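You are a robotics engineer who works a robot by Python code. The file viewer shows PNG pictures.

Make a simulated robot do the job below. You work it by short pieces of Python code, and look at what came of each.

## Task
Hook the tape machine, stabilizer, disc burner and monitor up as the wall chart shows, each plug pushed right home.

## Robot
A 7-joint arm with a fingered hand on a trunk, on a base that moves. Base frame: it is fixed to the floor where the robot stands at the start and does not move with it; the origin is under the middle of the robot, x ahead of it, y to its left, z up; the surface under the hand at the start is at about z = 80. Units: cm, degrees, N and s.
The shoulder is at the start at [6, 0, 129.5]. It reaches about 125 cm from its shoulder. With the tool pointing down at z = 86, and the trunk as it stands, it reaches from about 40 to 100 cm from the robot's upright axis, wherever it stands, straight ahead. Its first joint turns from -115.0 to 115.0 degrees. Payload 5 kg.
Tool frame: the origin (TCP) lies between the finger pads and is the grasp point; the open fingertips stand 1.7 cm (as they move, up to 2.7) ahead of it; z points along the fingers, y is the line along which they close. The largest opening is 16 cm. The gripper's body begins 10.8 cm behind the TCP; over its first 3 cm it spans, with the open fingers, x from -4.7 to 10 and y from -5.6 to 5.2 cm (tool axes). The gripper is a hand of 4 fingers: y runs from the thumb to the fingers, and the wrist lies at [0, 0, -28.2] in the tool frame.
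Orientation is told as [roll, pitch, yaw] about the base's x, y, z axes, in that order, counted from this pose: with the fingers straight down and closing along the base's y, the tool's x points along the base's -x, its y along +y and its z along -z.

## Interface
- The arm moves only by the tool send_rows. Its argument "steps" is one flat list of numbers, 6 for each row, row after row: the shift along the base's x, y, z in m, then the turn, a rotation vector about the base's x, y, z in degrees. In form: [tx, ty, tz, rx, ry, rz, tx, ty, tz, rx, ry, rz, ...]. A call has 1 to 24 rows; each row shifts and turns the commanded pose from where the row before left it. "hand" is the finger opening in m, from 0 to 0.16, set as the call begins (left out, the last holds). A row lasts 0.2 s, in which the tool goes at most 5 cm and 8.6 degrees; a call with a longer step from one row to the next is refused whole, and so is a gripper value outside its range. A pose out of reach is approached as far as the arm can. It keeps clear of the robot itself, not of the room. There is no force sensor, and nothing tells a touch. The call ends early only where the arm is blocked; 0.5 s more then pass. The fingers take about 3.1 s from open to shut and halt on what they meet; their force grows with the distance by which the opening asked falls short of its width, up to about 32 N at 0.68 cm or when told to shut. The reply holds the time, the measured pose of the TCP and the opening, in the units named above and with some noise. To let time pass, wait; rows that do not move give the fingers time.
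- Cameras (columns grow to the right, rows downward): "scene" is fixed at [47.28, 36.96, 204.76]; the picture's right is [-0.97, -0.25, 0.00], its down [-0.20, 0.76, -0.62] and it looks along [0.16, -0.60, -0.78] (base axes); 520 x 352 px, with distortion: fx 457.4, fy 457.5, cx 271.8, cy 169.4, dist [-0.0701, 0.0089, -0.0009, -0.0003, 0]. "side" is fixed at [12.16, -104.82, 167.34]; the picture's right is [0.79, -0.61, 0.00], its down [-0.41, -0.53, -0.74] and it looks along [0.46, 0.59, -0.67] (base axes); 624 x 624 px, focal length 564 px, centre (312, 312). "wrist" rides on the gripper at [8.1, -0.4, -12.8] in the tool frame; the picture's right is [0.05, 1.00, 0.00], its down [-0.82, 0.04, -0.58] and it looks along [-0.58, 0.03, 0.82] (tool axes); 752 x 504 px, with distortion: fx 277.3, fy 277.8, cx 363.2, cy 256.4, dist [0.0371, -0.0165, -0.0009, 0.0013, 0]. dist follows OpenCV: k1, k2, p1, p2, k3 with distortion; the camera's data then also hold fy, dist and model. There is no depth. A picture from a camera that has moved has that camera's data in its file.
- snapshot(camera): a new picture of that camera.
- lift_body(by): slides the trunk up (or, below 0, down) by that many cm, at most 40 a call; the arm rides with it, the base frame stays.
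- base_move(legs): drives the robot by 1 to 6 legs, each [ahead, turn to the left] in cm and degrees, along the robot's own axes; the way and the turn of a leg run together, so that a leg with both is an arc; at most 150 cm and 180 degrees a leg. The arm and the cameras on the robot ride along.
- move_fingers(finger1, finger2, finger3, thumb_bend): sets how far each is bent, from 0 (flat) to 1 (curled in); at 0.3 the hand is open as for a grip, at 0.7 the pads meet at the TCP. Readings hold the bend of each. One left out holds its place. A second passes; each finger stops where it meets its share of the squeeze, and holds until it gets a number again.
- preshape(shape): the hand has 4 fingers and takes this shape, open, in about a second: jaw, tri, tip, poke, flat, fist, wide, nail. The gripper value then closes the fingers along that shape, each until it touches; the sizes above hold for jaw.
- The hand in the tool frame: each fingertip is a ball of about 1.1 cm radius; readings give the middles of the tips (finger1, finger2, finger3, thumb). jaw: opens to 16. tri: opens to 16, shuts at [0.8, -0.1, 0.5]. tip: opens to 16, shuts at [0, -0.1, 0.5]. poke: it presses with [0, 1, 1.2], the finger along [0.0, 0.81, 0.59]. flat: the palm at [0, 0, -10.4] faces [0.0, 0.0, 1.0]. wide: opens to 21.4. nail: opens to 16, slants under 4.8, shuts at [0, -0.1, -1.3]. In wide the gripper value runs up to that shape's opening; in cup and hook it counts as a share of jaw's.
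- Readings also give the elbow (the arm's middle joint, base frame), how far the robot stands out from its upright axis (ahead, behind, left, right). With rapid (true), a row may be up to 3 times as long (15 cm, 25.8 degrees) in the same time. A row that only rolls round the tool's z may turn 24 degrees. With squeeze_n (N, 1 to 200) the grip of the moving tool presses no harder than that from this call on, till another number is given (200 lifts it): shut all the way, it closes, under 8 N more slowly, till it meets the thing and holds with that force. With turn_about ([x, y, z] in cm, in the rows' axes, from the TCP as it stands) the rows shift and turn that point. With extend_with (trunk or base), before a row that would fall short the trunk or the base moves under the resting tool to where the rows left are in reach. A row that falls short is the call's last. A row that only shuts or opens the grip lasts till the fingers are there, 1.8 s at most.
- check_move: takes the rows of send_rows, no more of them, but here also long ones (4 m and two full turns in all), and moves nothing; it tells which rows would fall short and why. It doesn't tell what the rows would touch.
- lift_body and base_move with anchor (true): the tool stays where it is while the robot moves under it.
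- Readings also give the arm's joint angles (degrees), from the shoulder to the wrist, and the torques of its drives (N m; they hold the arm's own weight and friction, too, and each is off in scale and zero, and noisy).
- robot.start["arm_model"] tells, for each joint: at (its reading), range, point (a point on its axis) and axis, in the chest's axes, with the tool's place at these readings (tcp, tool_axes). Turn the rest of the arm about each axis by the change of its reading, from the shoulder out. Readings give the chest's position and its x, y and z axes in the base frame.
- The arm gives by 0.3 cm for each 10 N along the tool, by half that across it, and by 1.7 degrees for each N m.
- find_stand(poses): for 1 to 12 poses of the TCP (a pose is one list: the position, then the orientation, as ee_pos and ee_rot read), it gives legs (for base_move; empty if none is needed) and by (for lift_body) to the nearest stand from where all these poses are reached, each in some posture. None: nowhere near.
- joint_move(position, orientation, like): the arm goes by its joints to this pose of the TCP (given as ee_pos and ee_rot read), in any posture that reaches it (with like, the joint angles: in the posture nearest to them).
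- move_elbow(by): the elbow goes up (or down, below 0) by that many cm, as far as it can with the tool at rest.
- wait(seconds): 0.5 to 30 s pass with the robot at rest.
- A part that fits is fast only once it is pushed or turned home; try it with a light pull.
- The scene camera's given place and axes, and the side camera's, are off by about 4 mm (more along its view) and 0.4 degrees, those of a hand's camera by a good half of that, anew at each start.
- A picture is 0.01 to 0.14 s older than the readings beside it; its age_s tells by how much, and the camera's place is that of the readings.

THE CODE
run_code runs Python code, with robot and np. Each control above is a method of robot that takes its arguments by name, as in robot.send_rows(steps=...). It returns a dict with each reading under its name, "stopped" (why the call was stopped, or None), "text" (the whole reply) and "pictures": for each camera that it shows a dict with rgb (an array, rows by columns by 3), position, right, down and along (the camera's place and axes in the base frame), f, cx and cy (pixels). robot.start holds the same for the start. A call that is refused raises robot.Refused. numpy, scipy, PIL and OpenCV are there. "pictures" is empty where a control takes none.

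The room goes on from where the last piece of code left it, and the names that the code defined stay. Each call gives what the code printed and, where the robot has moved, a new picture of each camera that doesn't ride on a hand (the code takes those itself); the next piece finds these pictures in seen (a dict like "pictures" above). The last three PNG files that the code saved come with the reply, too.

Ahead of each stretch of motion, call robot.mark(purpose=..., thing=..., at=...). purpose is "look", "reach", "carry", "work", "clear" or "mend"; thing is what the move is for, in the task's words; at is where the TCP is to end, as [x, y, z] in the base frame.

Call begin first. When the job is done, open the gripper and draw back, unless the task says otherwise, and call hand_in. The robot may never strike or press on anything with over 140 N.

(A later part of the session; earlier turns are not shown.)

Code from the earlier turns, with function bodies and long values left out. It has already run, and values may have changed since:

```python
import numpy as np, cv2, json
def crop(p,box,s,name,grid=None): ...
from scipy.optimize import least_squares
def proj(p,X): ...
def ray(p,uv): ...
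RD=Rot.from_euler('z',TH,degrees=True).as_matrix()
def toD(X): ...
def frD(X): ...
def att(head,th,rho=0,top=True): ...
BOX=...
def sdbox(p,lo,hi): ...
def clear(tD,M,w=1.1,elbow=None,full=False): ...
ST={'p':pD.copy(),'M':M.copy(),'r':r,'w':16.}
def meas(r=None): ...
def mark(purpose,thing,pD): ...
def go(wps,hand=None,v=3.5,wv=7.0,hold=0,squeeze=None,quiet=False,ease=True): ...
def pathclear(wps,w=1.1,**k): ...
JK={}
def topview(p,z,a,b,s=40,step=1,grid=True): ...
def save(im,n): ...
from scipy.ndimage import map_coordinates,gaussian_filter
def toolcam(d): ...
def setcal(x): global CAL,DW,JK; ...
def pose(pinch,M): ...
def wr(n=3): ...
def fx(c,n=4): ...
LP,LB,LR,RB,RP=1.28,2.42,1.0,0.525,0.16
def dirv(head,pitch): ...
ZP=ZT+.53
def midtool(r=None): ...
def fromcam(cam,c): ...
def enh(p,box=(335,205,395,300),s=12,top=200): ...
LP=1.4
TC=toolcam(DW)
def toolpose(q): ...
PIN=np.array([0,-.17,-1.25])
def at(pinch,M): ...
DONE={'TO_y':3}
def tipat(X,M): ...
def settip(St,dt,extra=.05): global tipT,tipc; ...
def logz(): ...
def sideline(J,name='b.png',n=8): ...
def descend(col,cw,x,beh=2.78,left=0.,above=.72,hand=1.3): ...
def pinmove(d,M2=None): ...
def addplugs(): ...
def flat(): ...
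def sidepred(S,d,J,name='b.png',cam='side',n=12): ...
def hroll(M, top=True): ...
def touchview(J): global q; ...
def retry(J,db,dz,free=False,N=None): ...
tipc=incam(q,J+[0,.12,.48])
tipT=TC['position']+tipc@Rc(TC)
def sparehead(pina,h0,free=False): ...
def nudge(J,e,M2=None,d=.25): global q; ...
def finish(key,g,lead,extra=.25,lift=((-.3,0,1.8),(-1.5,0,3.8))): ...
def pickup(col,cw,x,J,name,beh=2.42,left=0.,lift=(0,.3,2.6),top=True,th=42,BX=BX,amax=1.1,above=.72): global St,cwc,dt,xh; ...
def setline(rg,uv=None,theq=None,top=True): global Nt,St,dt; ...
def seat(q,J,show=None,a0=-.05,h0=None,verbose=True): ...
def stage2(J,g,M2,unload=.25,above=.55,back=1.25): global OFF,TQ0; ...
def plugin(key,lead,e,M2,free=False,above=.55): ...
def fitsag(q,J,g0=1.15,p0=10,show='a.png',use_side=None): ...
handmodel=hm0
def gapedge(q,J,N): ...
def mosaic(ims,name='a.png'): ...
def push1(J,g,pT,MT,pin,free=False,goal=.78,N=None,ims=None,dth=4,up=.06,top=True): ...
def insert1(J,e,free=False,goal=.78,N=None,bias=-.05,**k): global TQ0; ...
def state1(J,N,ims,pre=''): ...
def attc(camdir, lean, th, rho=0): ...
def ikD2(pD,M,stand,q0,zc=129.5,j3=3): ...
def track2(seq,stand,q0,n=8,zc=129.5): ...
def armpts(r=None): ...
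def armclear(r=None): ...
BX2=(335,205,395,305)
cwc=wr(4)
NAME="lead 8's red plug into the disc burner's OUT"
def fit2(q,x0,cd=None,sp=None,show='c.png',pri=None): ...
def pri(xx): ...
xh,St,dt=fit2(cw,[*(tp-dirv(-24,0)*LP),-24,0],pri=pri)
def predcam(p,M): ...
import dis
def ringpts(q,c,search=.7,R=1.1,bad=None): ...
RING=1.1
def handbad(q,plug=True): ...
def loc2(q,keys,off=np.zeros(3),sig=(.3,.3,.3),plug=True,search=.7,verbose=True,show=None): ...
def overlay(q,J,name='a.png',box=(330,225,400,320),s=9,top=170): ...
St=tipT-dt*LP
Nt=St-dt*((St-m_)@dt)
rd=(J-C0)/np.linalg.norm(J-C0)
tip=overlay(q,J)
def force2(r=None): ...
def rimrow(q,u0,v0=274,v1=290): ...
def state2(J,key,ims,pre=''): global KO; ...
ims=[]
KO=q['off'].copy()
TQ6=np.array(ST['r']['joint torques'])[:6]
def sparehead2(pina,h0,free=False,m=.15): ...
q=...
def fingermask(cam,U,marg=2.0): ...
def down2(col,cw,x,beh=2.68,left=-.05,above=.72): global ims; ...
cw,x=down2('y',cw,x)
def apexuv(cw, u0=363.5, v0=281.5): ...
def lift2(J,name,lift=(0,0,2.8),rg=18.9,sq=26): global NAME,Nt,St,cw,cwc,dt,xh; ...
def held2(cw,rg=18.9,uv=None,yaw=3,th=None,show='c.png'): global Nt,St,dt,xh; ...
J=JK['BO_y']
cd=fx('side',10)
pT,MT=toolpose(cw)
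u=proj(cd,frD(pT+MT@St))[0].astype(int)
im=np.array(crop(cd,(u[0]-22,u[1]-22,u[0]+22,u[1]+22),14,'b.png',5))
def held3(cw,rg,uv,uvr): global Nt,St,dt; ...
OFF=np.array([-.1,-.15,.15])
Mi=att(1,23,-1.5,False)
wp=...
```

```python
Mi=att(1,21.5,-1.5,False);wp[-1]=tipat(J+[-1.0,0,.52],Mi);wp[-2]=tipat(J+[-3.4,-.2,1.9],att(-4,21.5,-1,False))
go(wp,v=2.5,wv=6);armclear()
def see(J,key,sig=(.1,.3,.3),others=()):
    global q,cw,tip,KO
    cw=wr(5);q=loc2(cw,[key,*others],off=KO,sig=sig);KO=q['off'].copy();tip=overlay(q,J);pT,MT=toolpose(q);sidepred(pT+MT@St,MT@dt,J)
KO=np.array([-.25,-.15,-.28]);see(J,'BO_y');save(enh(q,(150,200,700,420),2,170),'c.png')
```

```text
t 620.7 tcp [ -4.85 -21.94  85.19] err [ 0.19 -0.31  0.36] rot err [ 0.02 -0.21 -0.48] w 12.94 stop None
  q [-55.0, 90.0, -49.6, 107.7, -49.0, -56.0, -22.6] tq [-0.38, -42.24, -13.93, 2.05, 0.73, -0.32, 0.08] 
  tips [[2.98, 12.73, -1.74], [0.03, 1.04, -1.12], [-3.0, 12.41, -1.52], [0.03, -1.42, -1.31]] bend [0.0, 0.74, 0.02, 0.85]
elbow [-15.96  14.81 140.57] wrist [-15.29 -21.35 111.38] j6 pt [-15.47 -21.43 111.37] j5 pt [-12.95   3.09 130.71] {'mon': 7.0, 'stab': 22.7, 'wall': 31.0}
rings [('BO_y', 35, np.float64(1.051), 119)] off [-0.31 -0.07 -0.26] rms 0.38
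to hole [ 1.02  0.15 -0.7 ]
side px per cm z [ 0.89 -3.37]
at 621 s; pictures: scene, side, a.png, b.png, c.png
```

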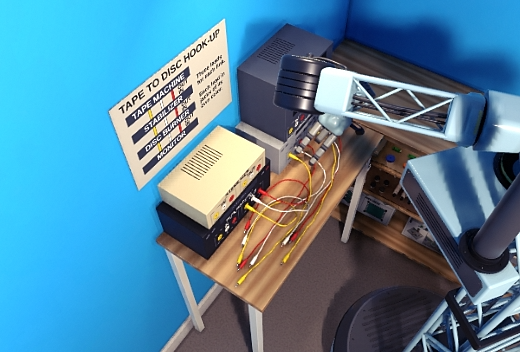

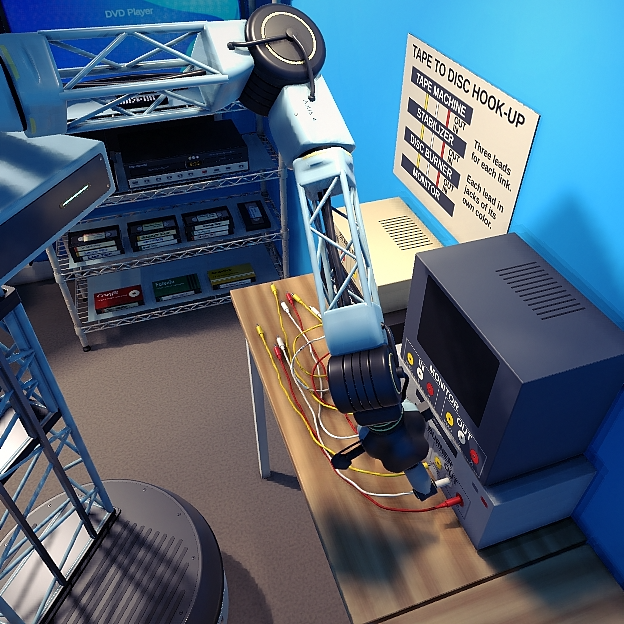

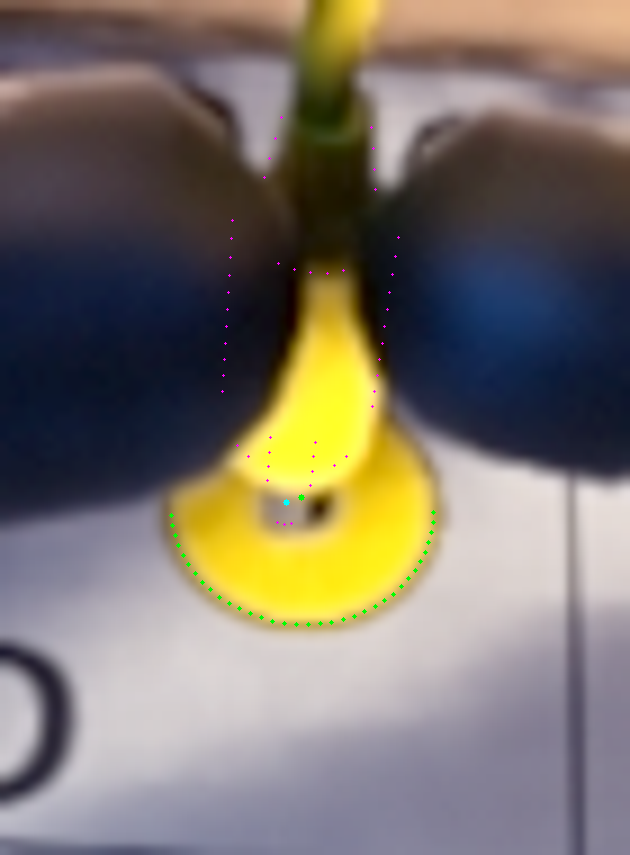

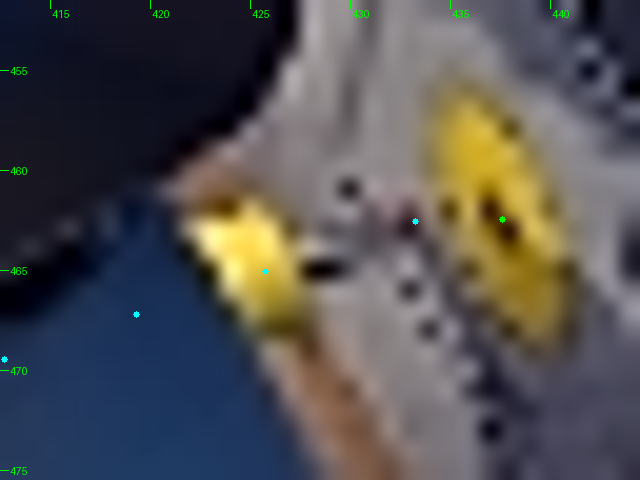

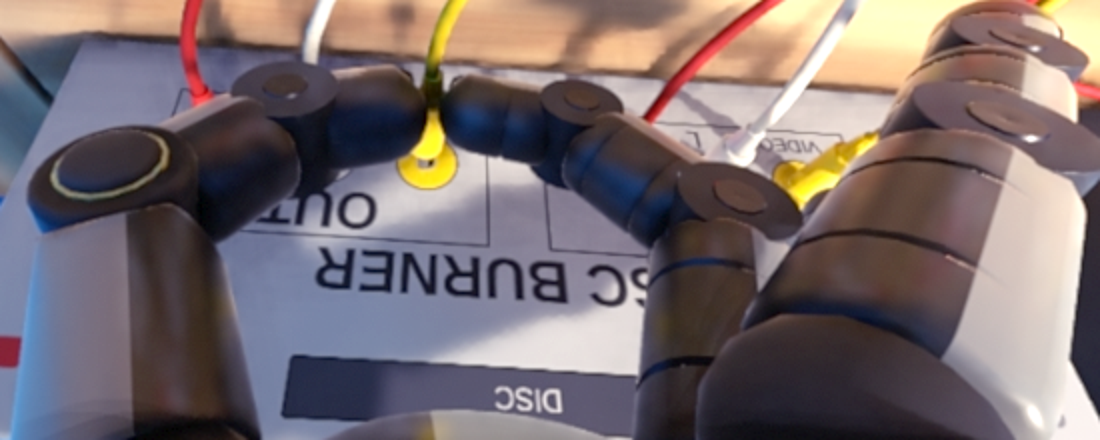

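```python
def loc2(q,keys,off=np.zeros(3),sig=(.3,.3,.3),plug=True,search=.7,verbose=True,show=None,R0=None):
    global RING
    q0=dict(q);q0.pop('sm',None);q0['position']=np.array(q['position'])+RD@off;bad=handbad(q,plug);ob=[]
    for k in keys:
        RING=RR.get(k,1.09 if k[-1]=='r' else 1.04);r=ringpts(q0,JK[k],search,R=RING,bad=bad)
        if r is not None and r['n']>=12 and r['sc']>10 and r['U'][:,0].max()<735 and r['U'][:,0].min()>15: r['R']=RING;r['D']=np.array([RD.T@ray(q0,u) for u in r['U']]);ob.append((k,r))
    def cam(v): c=dict(q0);c['position']=q0['position']+RD@v[:3];return c
    def f(v):
        C=toD(cam(v)['position']);out=[]
        for i,(k,r) in enumerate(ob):
            D=r['D'];X=C+D*((JK[k][0]-C[0])/D[:,0])[:,None]
            out+=list((np.linalg.norm(X-JK[k],axis=1)-r['R']-v[3+i])/.02/np.sqrt(len(X)/12))+[v[3+i]/(.005 if k in RR else .05)]
        return np.r_[out,v[:3]/np.array(sig)]
    s=least_squares(f,np.zeros(3+len(ob)));c=cam(s.x)
    for i,(k,r) in enumerate(ob): r['Rfit']=r['R']+s.x[3+i]
    if verbose: print('rings',[(k,r['n'],float(round(r['Rfit'],3)),round(r['sc'])) for k,r in ob],'off',off+s.x[:3],'rms %.2f'%np.sqrt(np.mean(s.fun**2)))
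    c['off']=off+s.x[:3];c['ob']=ob;return c
RR={}
KO=np.array([-.27,-.1,-.25]);q=loc2(cw,['BO_y'],off=KO,sig=(.05,.3,.3));KO=q['off'].copy();RR['BO_y']=q['ob'][0][1]['Rfit'];tip=overlay(q,J)
def tomouth(J,key,d=.3):
    global rd
    C0=toD(q['position']);rd=(J-C0)/np.linalg.norm(J-C0);pT,MT=toolpose(q);c=fromcam(q,tipc)-MT@dt*.16;e=J-c
    mark('work',NAME,ST['p']+e+[1.2,0,0])
    go([(ST['p']+e-rd*(d+.14),ST['M'])],v=.25,quiet=True);see(J,key,sig=(.02,.3,.3))
tomouth(J,'BO_y')
```

```text
rings [('BO_y', 35, 1.048, 121)] off [-0.27 -0.08 -0.34] rms 0.08
to hole [ 0.99  0.16 -0.62]
rings [('BO_y', 34, 1.054, 74)] off [-0.26  0.03 -0.22] rms 0.56
to hole [ 0.16 -0.08 -0.18]
side px per cm z [ 0.89 -3.37]
at 622 s; pictures: scene, side, a.png, b.png
```

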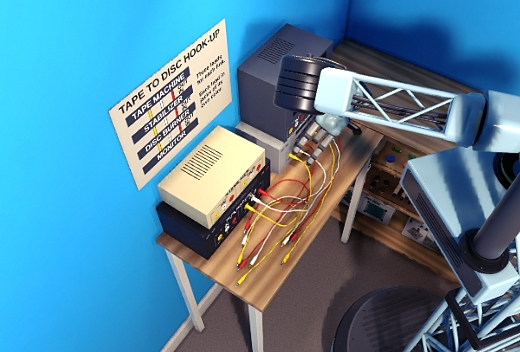

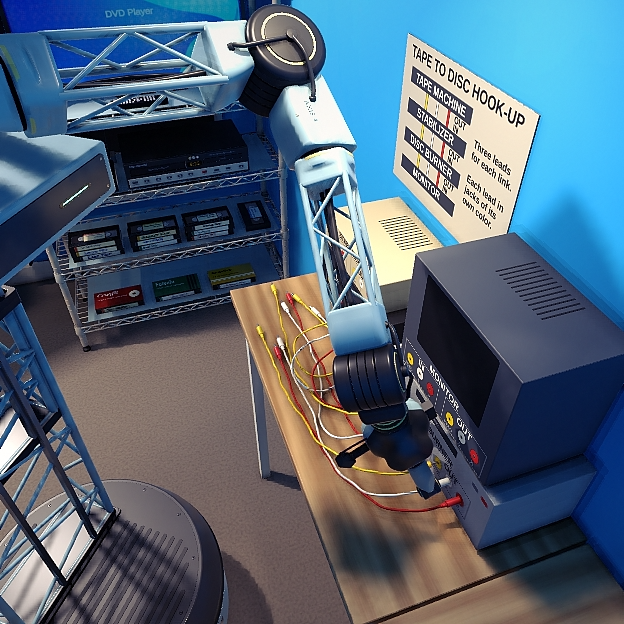

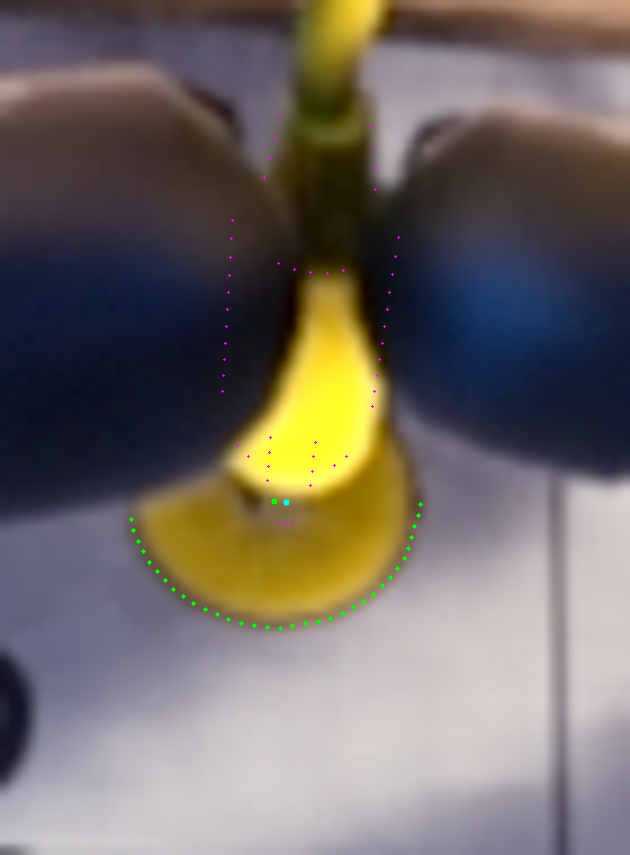

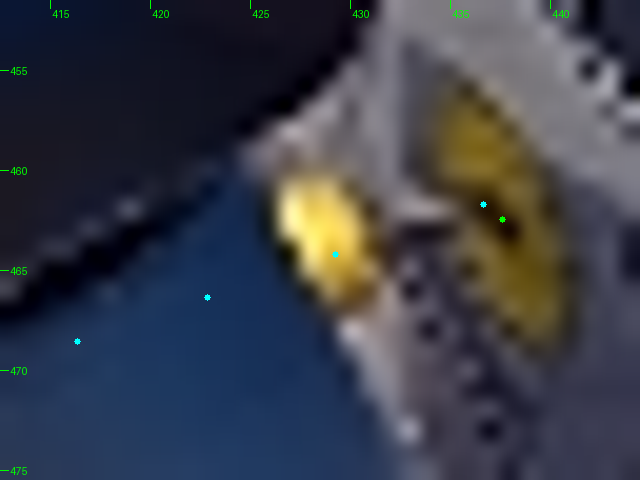

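```python
RR={}
def rimring(q,J):
    uh=proj(q,frD(J))[0];g=[gaussian_filter(q['rgb'][...,k].astype(float),.5) for k in range(3)]
    def edge(u0,v0,v1,R):
        v=np.arange(v0,v1,.1);pr=0
        for du in (-4,-3,-2,2,3,4):
            dv=-(R-np.sqrt(R**2-du**2))*.9;pr=pr+np.stack([map_coordinates(k,[v+dv,np.full(len(v),u0+du)],order=3) for k in g],-1)/6
        gr=np.linalg.norm(np.gradient(pr,axis=0),axis=1)*10;i=gr.argmax();return v[i],gr[i]
    v0=proj(TC,tipT)[0][1]-3
    a,s=edge(uh[0],v0-3.5,v0+2.5,7.9);b,s2=edge(uh[0],max(a+5,uh[1]+12),max(a+9,uh[1]+19),17);return a,b,s,s2
def state2(J,key,ims,pre=''):
    global KO,LAST
    q=loc2(wr(4),[key],off=KO,sig=(.01,.15,.15),verbose=False,search=.4);KO=q['off'].copy();pT,MT=toolpose(q);pin=pT+MT@midtool();F=force2();t=ST['r']['fingertips']
    a,b,s,s2=rimring(q,J);g=(b-a-8.5)/6.1;gk=J[0]-(pT+MT@St)[0]
    print(pre,'F',F,'t7 %.2f'%ST['r']['joint torques'][6],'pinch',pin-J,'nail',(pT+MT@Nt-J)[1:],'sep %.2f'%(t[1][1]-t[3][1]),'rim %.1f/%.0f ring %.1f/%.0f gap vis %.2f kin %.2f'%(a,s,b,s2,g,gk),[r['n'] for k,r in q['ob']])
    ims.append(enh(q,(335,225,395,315),4,170));LAST=(q,pT,MT,pin,F,g,gk);return LAST
def enter(J,key,adv=.4):
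    global TQ6,ims
    ims=[enh(q,(335,225,395,315),4,170)];TQ6=np.array(ST['r']['joint torques'])[:6];M=ST['M'];pT,MT=toolpose(q);e=J-(fromcam(q,tipc)-MT@dt*.16);print('e',e)
    p1=ST['p']+e;go([(p1,M),(p1+[adv,0,0],M)],v=.2,wv=1.5,quiet=True);r=state2(J,key,ims,'in');mosaic(ims);return r
def shove(J,key,da,free=False,hmin=-90,lat=.5):
    q,pT,MT,pin,F,g,gk=LAST;h0,th,ro=hroll(ST['M'],False)
    n=pT+MT@Nt-J;c=np.array([da,np.clip(-n[1]*lat,-.25,.25),np.clip(-n[2]*lat,-.12,.12)])
    h=max(h0,hmin) if free else max(h0,hmin,sparehead2(pin[0]+min(da,max(gk,0)+.1),-90)+1.2);M=att(h,th,ro,False)
    go([(ST['p']+ST['M']@Nt+c-M@Nt,M)],v=.2,wv=1.5,quiet=True);r=state2(J,key,ims,'push %.2f h%.1f'%(da,h));mosaic(ims);return r
r_=enter(J,'BO_y')
```

```text
e [ 0.32 -0.08 -0.18]
in F [ 5.3 -1.6 -0.5] t7 0.11 pinch [-3.83 -0.15  0.86] nail [-0.05 -0.16] sep 2.46 rim 278.6/94 ring 292.7/29 gap vis 0.92 kin 0.93 [33]
at 623 s; pictures: scene, side, a.png
```

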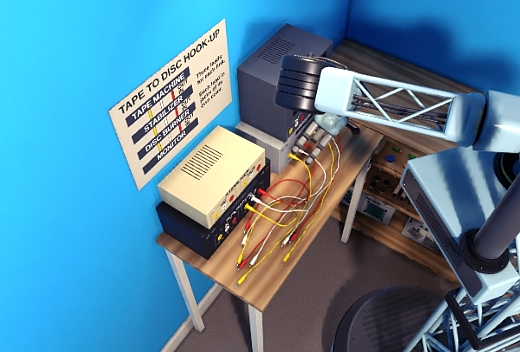

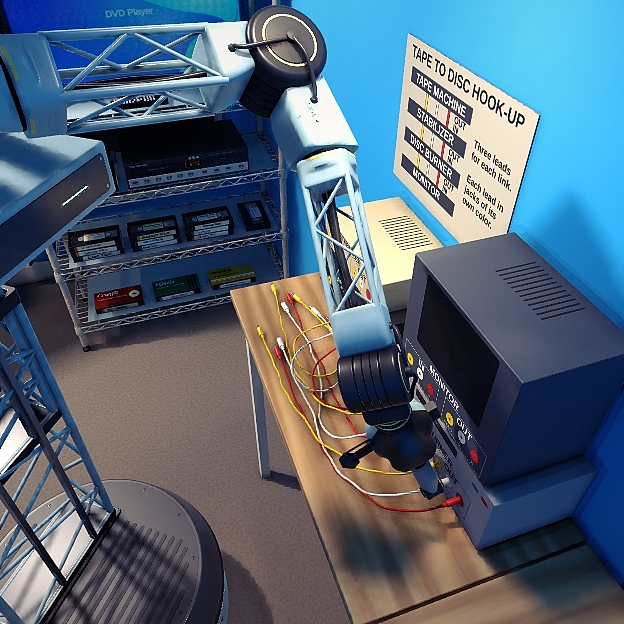

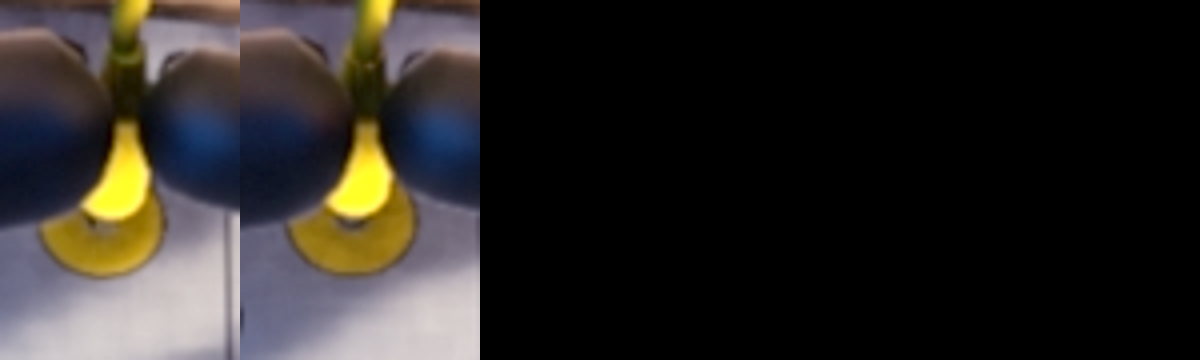

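```python
def home2(J,key,steps=(.65,.55,.35,.3,.25),free=False,Fmax=22):
    for da in steps:
        q,pT,MT,pin,F,g,gk=shove(J,key,da,free)
        if F[0]>Fmax or abs(g-gk)>.45: break
    armclear();return g,gk,F
home2(J,'BO_y')
```

```text
push 0.65 h5.2 F [6.  2.2 0.2] t7 -0.08 pinch [-3.27 -0.01  1.  ] nail [-0.06  0.01] sep 2.74 rim 275.0/32 ring 285.0/18 gap vis 0.24 kin 0.41 []
push 0.55 h7.1 F [ 9.  -0.1 -3.4] t7 -0.01 pinch [-2.99  0.03  1.12] nail [-0.08  0.1 ] sep 2.61 rim 280.9/8 ring 287.5/2 gap vis -0.31 kin 0.11 []
push 0.35 h7.1 F [10.1  1.2 -2.1] t7 -0.04 pinch [-2.5   0.16  1.2 ] nail [0.04 0.17] sep 2.59 rim 279.5/10 ring 285.3/4 gap vis -0.44 kin -0.39 []
push 0.30 h8.7 F [10.2 -0.2 -6.6] t7 0.01 pinch [-2.15  0.09  1.23] nail [-0.11  0.08] sep 2.40 rim 276.7/8 ring 281.7/4 gap vis -0.57 kin -0.79 []
push 0.25 h10.4 F [ 6.2 -0.4 -5.5] t7 -0.17 pinch [-1.88  0.35  1.3 ] nail [0.12 0.06] sep 2.03 rim 277.0/4 ring 285.3/7 gap vis -0.03 kin -1.09 []
elbow [-15.89  13.1  139.68] wrist [-11.78 -22.85 111.12] j6 pt [-11.74 -22.78 111.04] j5 pt [-11.57   2.02 130.18] {'mon': 3.3, 'stab': 21.9, 'wall': 28.7}
at 629 s; pictures: scene, side, a.png
```

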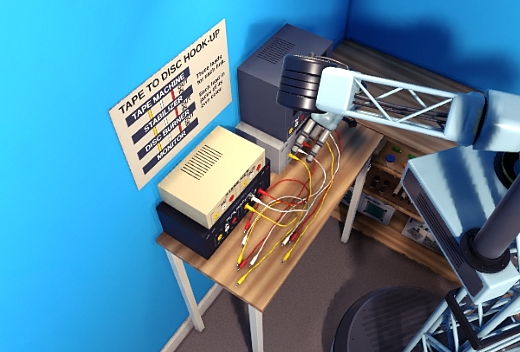

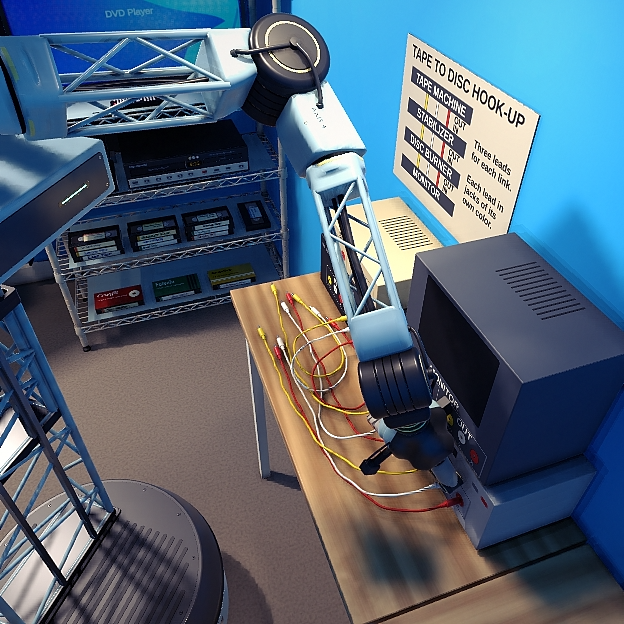

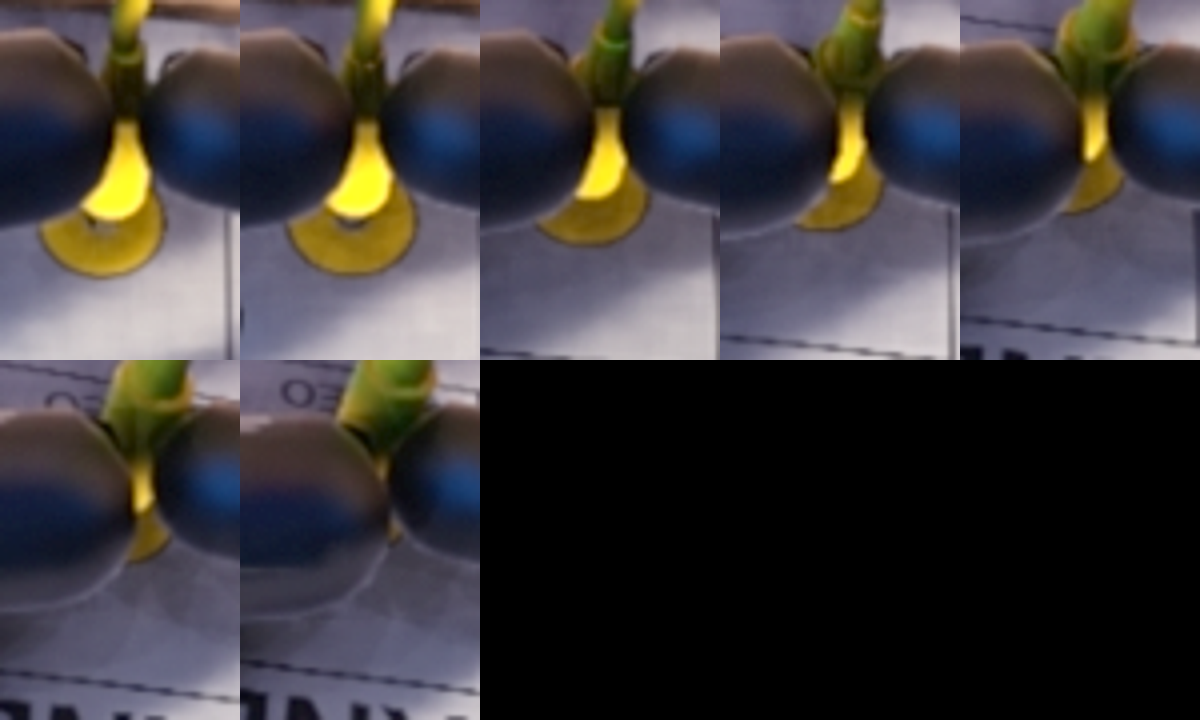

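```python
def plugsd(P,J_):
    s=J_[0]-P[:,0];r=np.hypot(P[:,1]-J_[1],P[:,2]-J_[2]);best=np.full(len(P),99.)
    for s0,rr in [(v,.525) for v in np.arange(0,2.43,.22)]+[(2.45+v,.4-.15*v) for v in np.arange(0,1.01,.2)]:
        best=np.minimum(best,np.hypot(s-s0,np.maximum(r-rr,0)))
    return best
def clear2(p,M,w=.4,skip=()):
    out={}
    for k,v in handmodel(w).items():
        P=v[:,:3]@M.T+p
        for b,(lo,hi) in BOX.items():
            if b in skip: continue
            out[k+'/'+b]=((plugsd(P,JK[b]) if b in JK else sdbox(P,lo,hi))-v[:,3]).min()
    return [(k,round(float(v),2)) for k,v in sorted(out.items(),key=lambda x:x[1])[:4]]
res=[]
for th in (22,28,34,40):
    for ro in (-1.5,-3,-4.5,-6):
        for h in (0,3,6):
            M=att(h,th,ro,False);bk=.75+(th-22)*.02;p=pose(J+[-(LB+bk),0,.55],M)[0];c=clear2(p,M,.45);res.append((c[0][1],th,ro,h,c))
for r_ in sorted(res,reverse=True)[:12]: print(r_)
cd=fx('side',10);u=proj(cd,frD(J))[0].astype(int);crop(cd,(u[0]-30,u[1]-20,u[0]+25,u[1]+35),14,'b.png')
```

```text
(0.21, 40, -4.5, 0, [('thumb/BO_w', 0.21), ('f3/BI_y', 0.25), ('f3/burn', 0.32), ('f2/BI_r', 1.2)])
(0.13, 40, -3, 0, [('thumb/BO_w', 0.13), ('f3/burn', 0.32), ('f3/BI_y', 0.57), ('f2/BI_r', 1.27)])
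(0.13, 40, -4.5, 3, [('thumb/BO_w', 0.13), ('f3/BI_y', 0.21), ('f3/burn', 1.0), ('f2/BI_r', 1.35)])
(0.07, 40, -4.5, 6, [('thumb/BO_w', 0.07), ('f3/BI_y', 0.26), ('f1/table', 1.49), ('f2/BI_r', 1.5)])
(0.06, 28, -3, 3, [('thumb/BO_w', 0.06), ('f3/BI_y', 0.09), ('f3/burn', 0.35), ('f2/BI_r', 1.3)])
(0.05, 40, -1.5, 0, [('thumb/BO_w', 0.05), ('f3/burn', 0.32), ('f3/BI_y', 0.91), ('f2/BI_r', 1.35)])
(0.04, 40, -3, 3, [('thumb/BO_w', 0.04), ('f3/BI_y', 0.54), ('f3/burn', 1.0), ('f2/BI_r', 1.42)])
(0.04, 34, -3, 3, [('thumb/BO_w', 0.04), ('f3/BI_y', 0.33), ('f3/burn', 0.66), ('f2/BI_r', 1.35)])
(0.03, 28, -3, 6, [('thumb/BO_w', 0.03), ('f3/BI_y', 0.07), ('f3/burn', 1.03), ('f2/BI_r', 1.42)])
(0.01, 34, -3, 6, [('thumb/BO_w', 0.01), ('f3/BI_y', 0.31), ('f3/burn', 1.34), ('f2/BI_r', 1.49)])
(0.0, 34, -4.5, 3, [('f3/BI_y', 0.0), ('thumb/BO_w', 0.13), ('f3/burn', 0.66), ('f2/BI_r', 1.27)])
(-0.02, 40, -3, 6, [('thumb/BO_w', -0.02), ('f3/BI_y', 0.58), ('f2/BI_r', 1.54), ('f3/burn', 1.68)])
at 629 s; pictures: b.png
```

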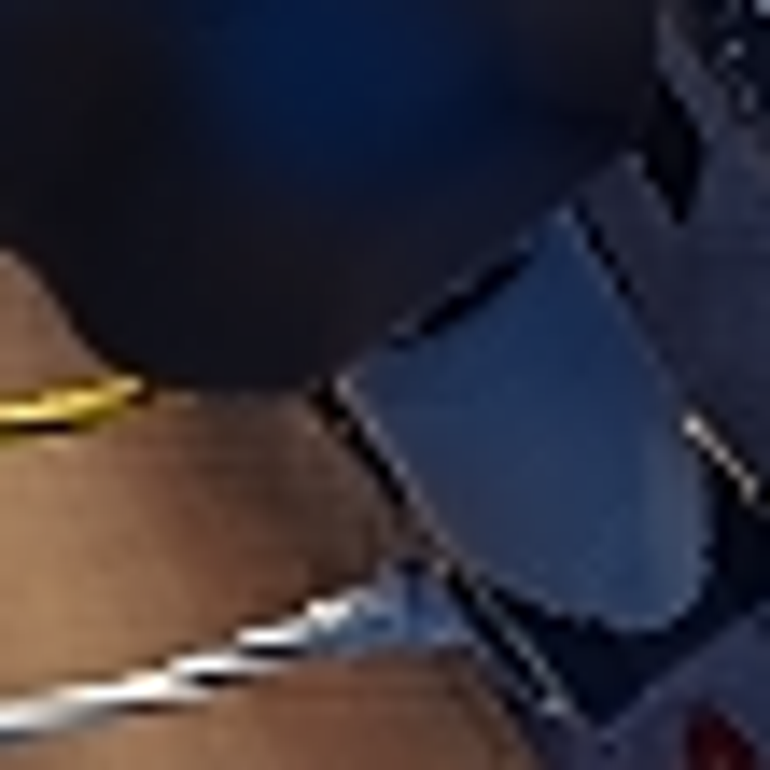

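```python
mark('mend',NAME,J+[-3.3,0,-.5])
OFF=np.array([.12,-.2,.38])+KO;print(OFF)
M2=att(1.5,40,-4.5,False)
wp=[at(J+[-3.0,.1,1.4],att(7,26,-2,False)),at(J+[-4.15,0,1.1],M2)]
print(pathclear([(p+OFF,M) for p,M in wp],w=1.15))
go(wp,hand=1.15,squeeze=200,v=.6,wv=3,quiet=True);logz();armclear()
cw=wr(5);q=loc2(cw,['BO_y'],off=KO,sig=(.1,.3,.3),plug=False);pT,MT=toolpose(q);print('pinch',pT+MT@midtool()-J)
save(enh(q,(320,205,410,305),8,170),'a.png');sideline(J,'b.png',12)
```

```text
[-0.14 -0.22  0.13]
(5, [('thumb/BO_w', 0.3), ('f3/burn', 0.7), ('f3/BI_y', 0.7), ('thumb/burn', 0.9), ('f2/BI_r', 1.0), ('f2/burn', 1.6)])
err [ 0.16 -0.26  0.54] rot [-0.04  0.15 -0.18] tq [-40.02   3.73   1.45  -0.81] z f/t 85.98 86.39 tips [ 0.05  1.61 -1.22] [ 0.02 -1.81 -1.37] w 1.07
elbow [-16.37  14.26 136.55] wrist [-21.48 -20.46 106.79] j6 pt [-21.36 -20.46 106.72] j5 pt [-15.12   3.39 126.05] {'mon': 11.0, 'stab': 21.1, 'wall': 33.1}
rings [('BO_y', 12, 1.035, 103)] off [-0.23 -0.04  0.47] rms 1.24
pinch [-4.03 -0.04  1.94]
at 631 s; pictures: scene, side, a.png, b.png
```

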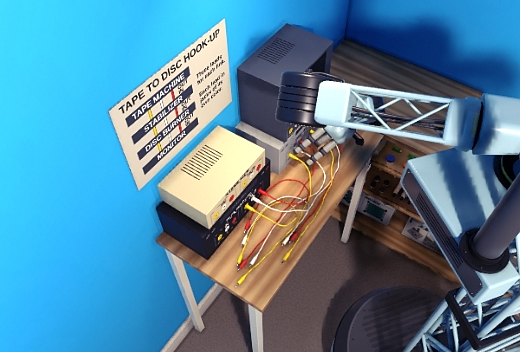

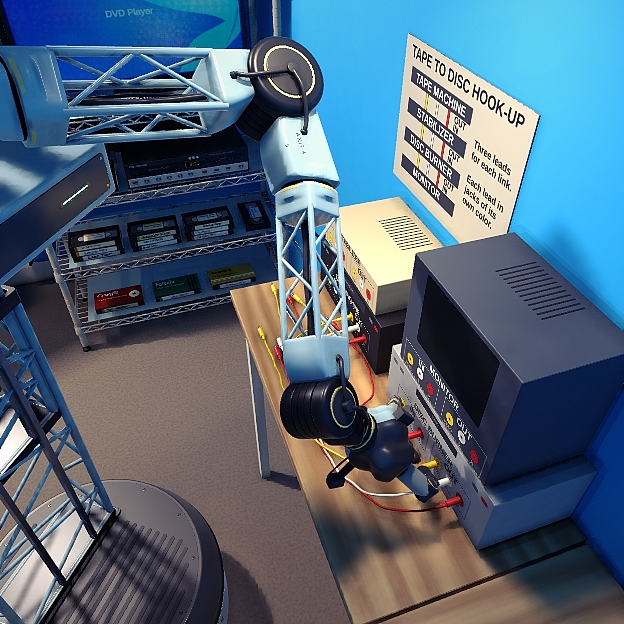

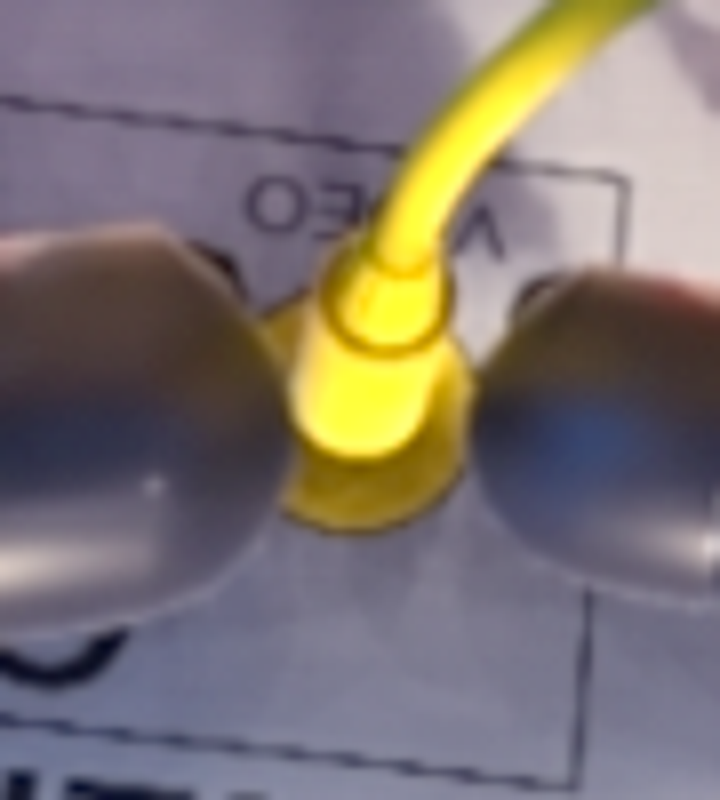

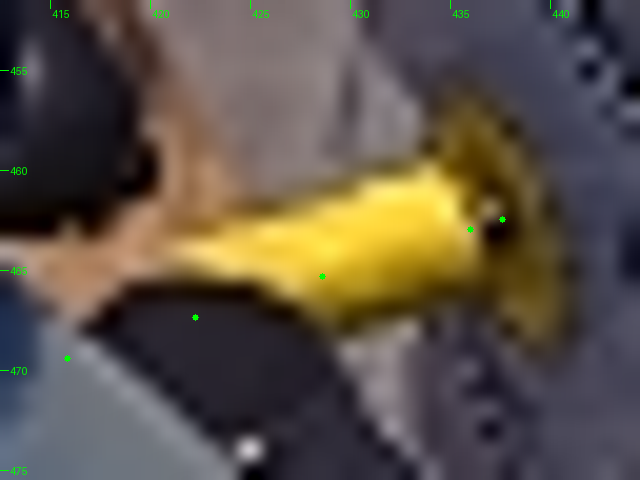

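```python
q=loc2(cw,['BO_y'],off=KO,sig=(.05,.15,.15),plug=False,search=.25);pT,MT=toolpose(q);pin=pT+MT@midtool()-J;print('pinch',pin,proj(q,frD(J))[0],proj(q,frD(J+[0,0,1.09]))[0])
g=seat(cd:=fx('side',10),J,a0=-.4)
rr=RD.T@ray(q,(368.0,241.6));C0=toD(q['position']);X=C0+rr*((J[0]-g-LB-C0[0])/rr[0]);print('rim centre',X-J)
```

```text
rings [] off [-0.26 -0.02 -0.25] rms 0.00
pinch [-4.06 -0.02  1.22] [362.56 256.43] [360.81 272.14]
gap 0.41 side 0.11 head 4.7 front -0.1/85 rear -0.2/12
rim centre [-2.83  0.12 -0.15]
at 631 s; pictures: none, as the robot has not moved
```

```python
import io,contextlib
ins=list(dis.get_instructions(stage2));s=' '.join(str(i.argrepr) for i in ins if i.opname.startswith(('LOAD','STORE','KW','BINARY','COMPARE')) and i.argrepr)
i=s.find('CHECK');print(s[i:i+1500].replace('NULL|self + ','').replace(' + NULL',''))
```

```text
CHECK' g False 0 np abs|self e max|self 0.2 bool(>) go ST 'p' e + M2 0.3 True ('v', 'quiet') np array|self ST 'r' 'joint torques' (1, 3, 5) TQ0 robot send_rows|self 0.0 12 * 0.0 25 ('steps', 'hand', 'squeeze_n') ST 'r' 0 ST 'w' robot move_fingers|self 0.0 0.0 ('finger1', 'finger3') ST 'r' print ST 'r' 'bend' mark 'work' NAME ST 'p' g 0.6 + 0 0 + ims ST 'p' copy|self p0 0 da 0 Fm range 7 i da i 2 bool(<) max 0.2 min g 0.8 * 0.3 + Fm 14 bool(<) 0.8 0.5 max 0.2 min g 0.3 += da go p0, da 0 0 + M2 0.25 True ('v', 'quiet') state J, g 0.25 - ims '%.2f' da % q, pT MT, pin F g F 1 None mean|self Fm Fm 28 bool(>) g 0.11 bool(<) J 0 g - pin 0 - 2.8 bool(<) save np hstack|self ims 'b.png' g, g 0.11 < Fm
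at 631 s; pictures: none, as the robot has not moved
```

```python
KO=KO+[0,-.07,.08]
go([(ST['p']+[.05,.15,-.45],M2),(ST['p']+[.08,.15,-.85],M2)],v=.4,quiet=True);logz();ims=[enh(wr(3),(335,210,395,300),4,170)]
TQ6=np.array(ST['r']['joint torques'])[:6]
ST['r']=robot.send_rows(steps=[0.]*12,hand=0.,squeeze_n=25);ST['w']=0;print(ST['r']['bend'],ST['r']['joint torques']);flat();logz()
cw=wr(4);ims.append(enh(cw,(335,210,395,300),4,170));mosaic(ims);print(force2())
pT,MT=toolpose(cw);print('pinch',pT+KO+MT@midtool()-J);sideline(J,'b.png',12)
```

```text
err [ 0.12 -0.04  0.43] rot [-0.04  0.15 -0.08] tq [-39.1    4.07   0.78  -0.54] z f/t 85.02 85.43 tips [ 0.05  1.61 -1.22] [ 0.02 -1.81 -1.37] w 1.08
[0.1, 0.74, 0.07, 0.6] [-1.63, -39.79, -10.31, 3.28, 0.38, -1.06, -0.14]
bend [0.01, 0.74, 0.0, 0.6]
err [-0.05 -0.22  0.63] rot [ 0.07 -0.24 -0.31] tq [-39.59   3.2    0.56  -1.2 ] z f/t 85.28 85.58 tips [-0.08  1.   -1.12] [ 0.06 -1.57 -1.37] w 12.99
[0.7 2.6 0.4]
pinch [-4.03 -0.02  0.55]
at 635 s; pictures: scene, side, a.png, b.png
```

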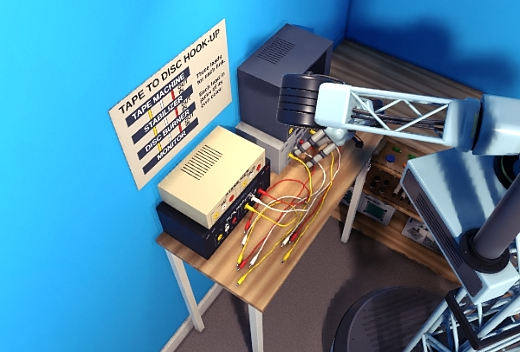

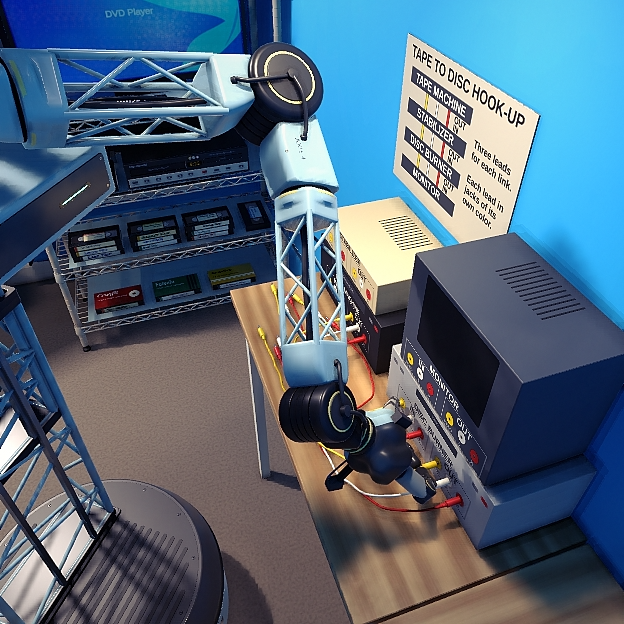

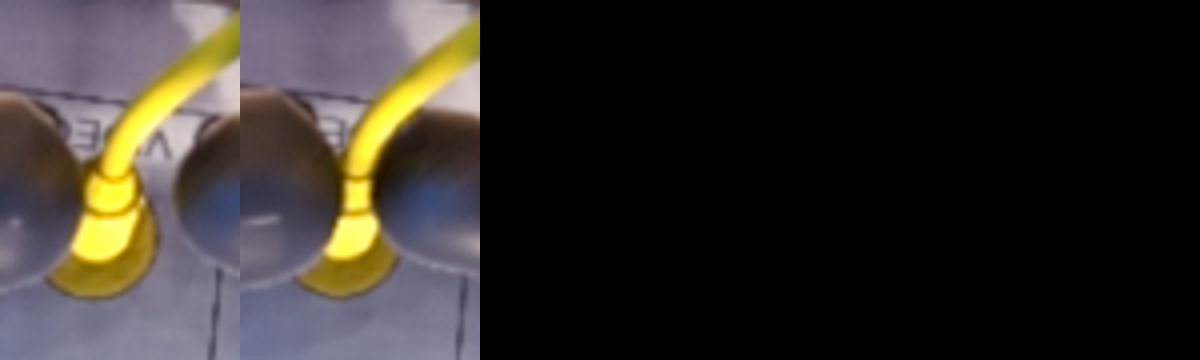

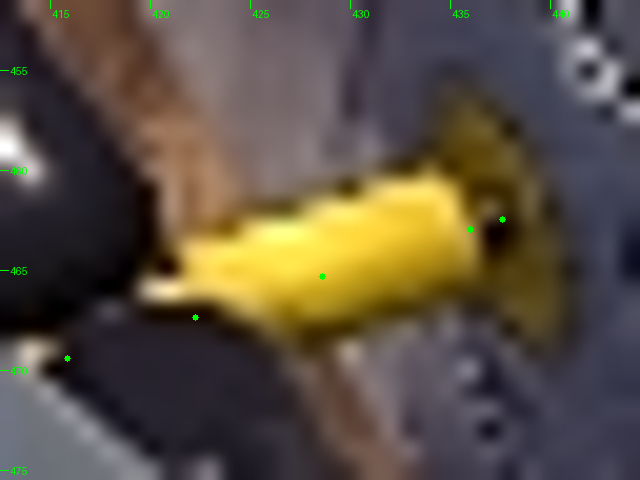

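```python
def state3(J,g,pre=''):
    cw=wr(3);pT,MT=toolpose(cw);pin=pT+KO+MT@midtool()-J;F=force2();t=ST['r']['fingertips']
    print(pre,'F',F,'t7 %.2f'%ST['r']['joint torques'][6],'pinch',pin,'sep %.2f'%(t[1][1]-t[3][1]),end=' ')
    cd=fx('side',8);g=seat(cd,J,a0=-max(g,.04));u=proj(cd,frD(J))[0].astype(int)
    ims.append(np.vstack([enh(cw,(335,225,395,300),4,170),enh(cd,(u[0]-24,u[1]-10,u[0]+6,u[1]+15),8,230)]));mosaic(ims);return pin,F,g
mark('work',NAME,ST['p']+[1,0,0]);ims=[];g=.41
for da,h in ((.6,2),(.35,3),(.3,3),(.25,3)):
    M=att(h,40,-4.5,False);go([(ST['p']+ST['M']@PIN+[da,0,0]-M@PIN,M)],v=.2,wv=1.5,quiet=True)
    pin,F,g=state3(J,g,'push %.2f'%da)
    if F[0]>22 or -pin[0]-g<2.9: break
```

```text
push 0.60 F [14.3  2.1 -1.1] t7 -0.12 pinch [-3.97 -0.1   0.4 ] sep 2.47 gap 0.87 side -0.03 head -21.0 front 0.9/30 rear 0.0/35
push 0.35 F [13.4  1.6 -1.7] t7 0.05 pinch [-3.53 -0.01  0.61] sep 2.47 gap 1.30 side 0.36 head 17.1 front -0.9/20 rear -0.1/39
at 637 s; pictures: scene, side, a.png
```

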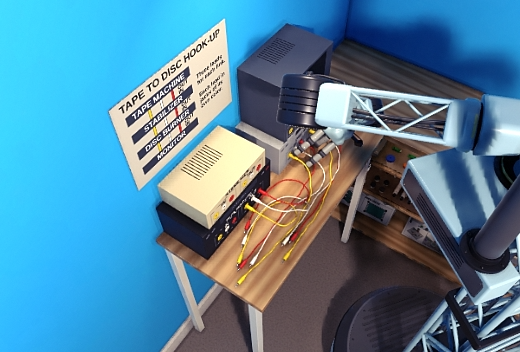

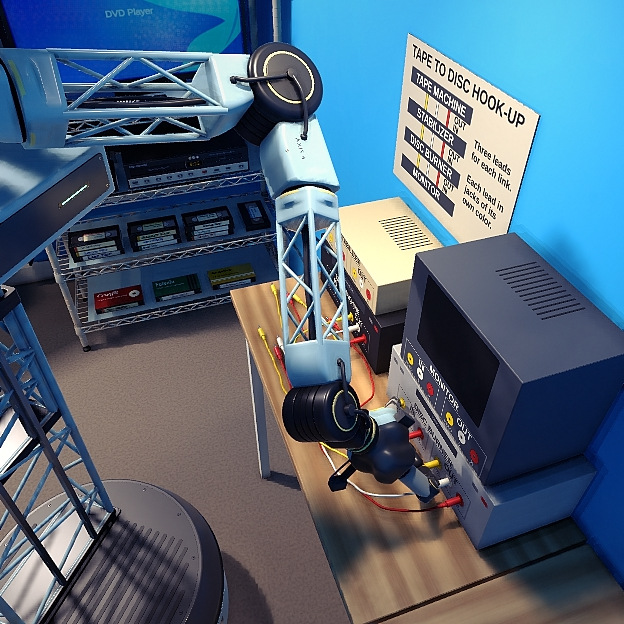

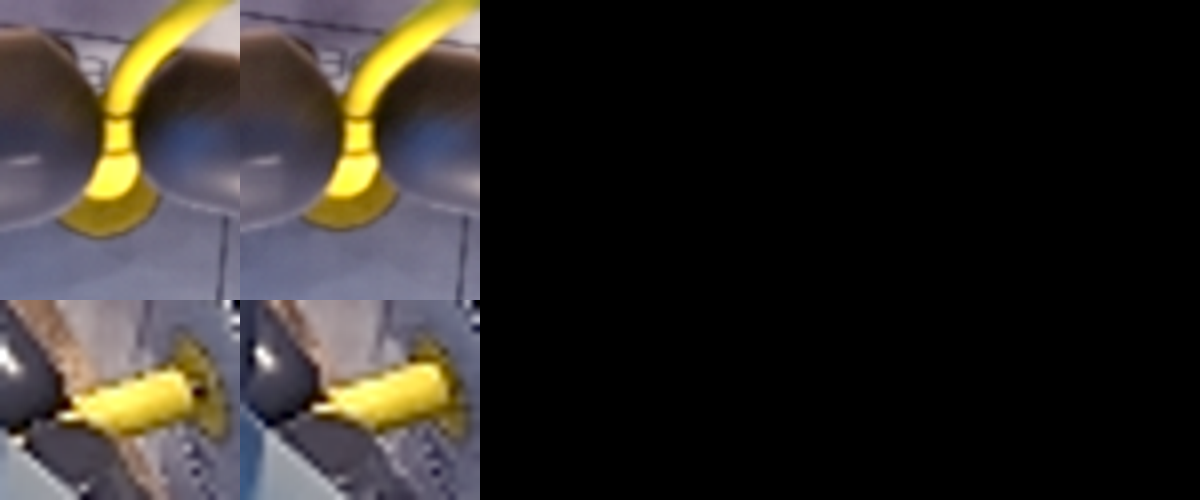

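```python
def state3(J,pre=''):
    cw=wr(3);pT,MT=toolpose(cw);pin=pT+KO+MT@midtool()-J;F=force2();t=ST['r']['fingertips']
    print(pre,'F',F,'t7 %.2f'%ST['r']['joint torques'][6],'pinch',pin,'sep %.2f'%(t[1][1]-t[3][1]))
    cd=fx('side',8);u=proj(cd,frD(J))[0].astype(int)
    ims.append(np.vstack([enh(cw,(335,225,395,300),4,170),enh(cd,(u[0]-24,u[1]-10,u[0]+6,u[1]+15),8,230)]));mosaic(ims);return pin,F
M=ST['M'];go([(ST['p']+[.3,0,0],M)],v=.2,quiet=True);pin,F=state3(J,'press')
def lightpull(free=np.array([.12,-.15,.4]),extra=.22):
    p,_=meas();d=ST['p']+free-p;go([(ST['p']-d*[1,.7,0]-[extra,0,0],ST['M'])],v=.3,quiet=True)
if F[0]>19: lightpull();pin,F=state3(J,'pull')
```

```text
press F [22.   1.  -3.2] t7 0.01 pinch [-3.48  0.06  0.54] sep 2.60
pull F [-5.4  3.6 -1.3] t7 0.07 pinch [-3.56 -0.23  0.47] sep 2.42
at 639 s; pictures: scene, side, a.png
```

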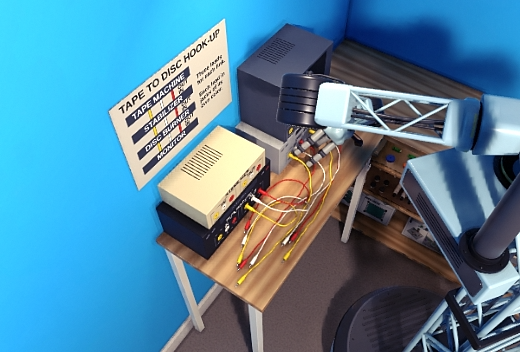

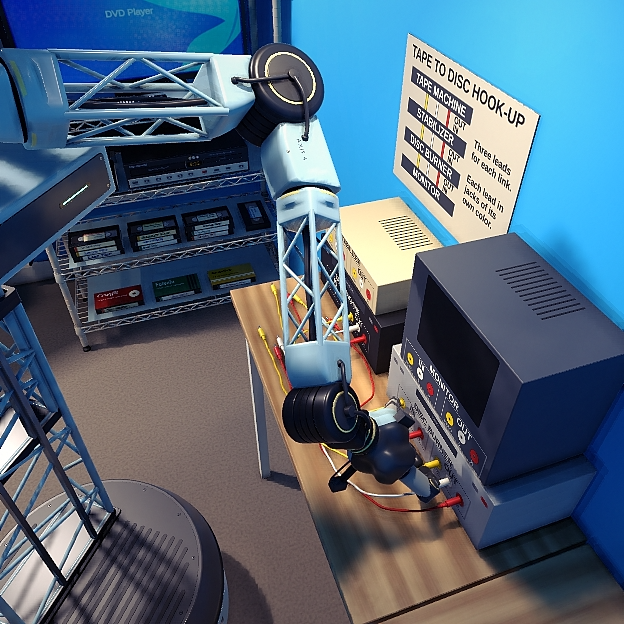

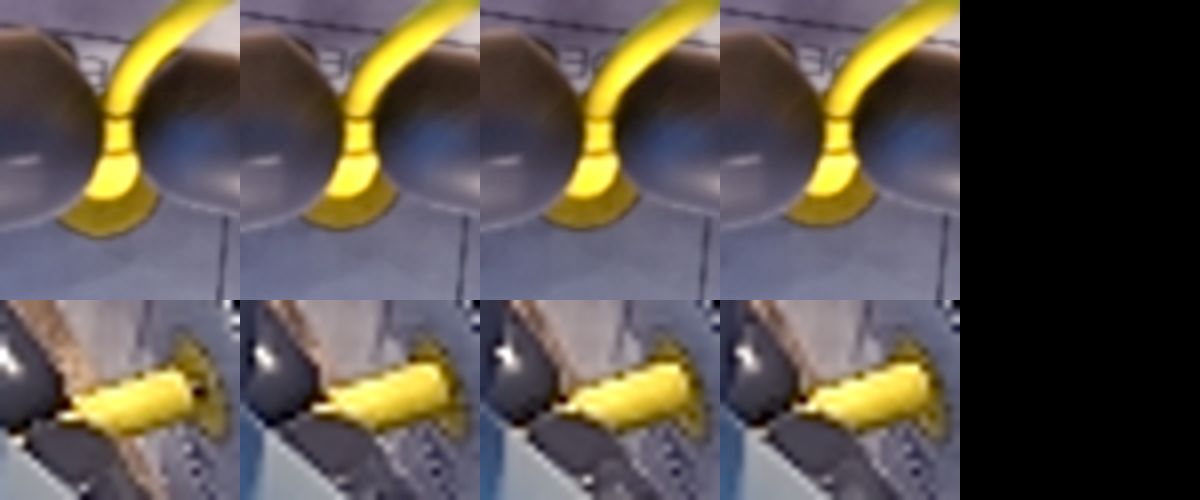

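```python
DONE['BO_y']=9;addplugs()
cs=fx('scene',12);save(topview(cs,ZP,(-25,2),(-5,44),s=26,step=2),'a.png')
cd=fx('side',12);save(topview(cd,ZP,(-25,2),(-5,44),s=26,step=2),'b.png')
```

```text
at 639 s; pictures: a.png, b.png
```

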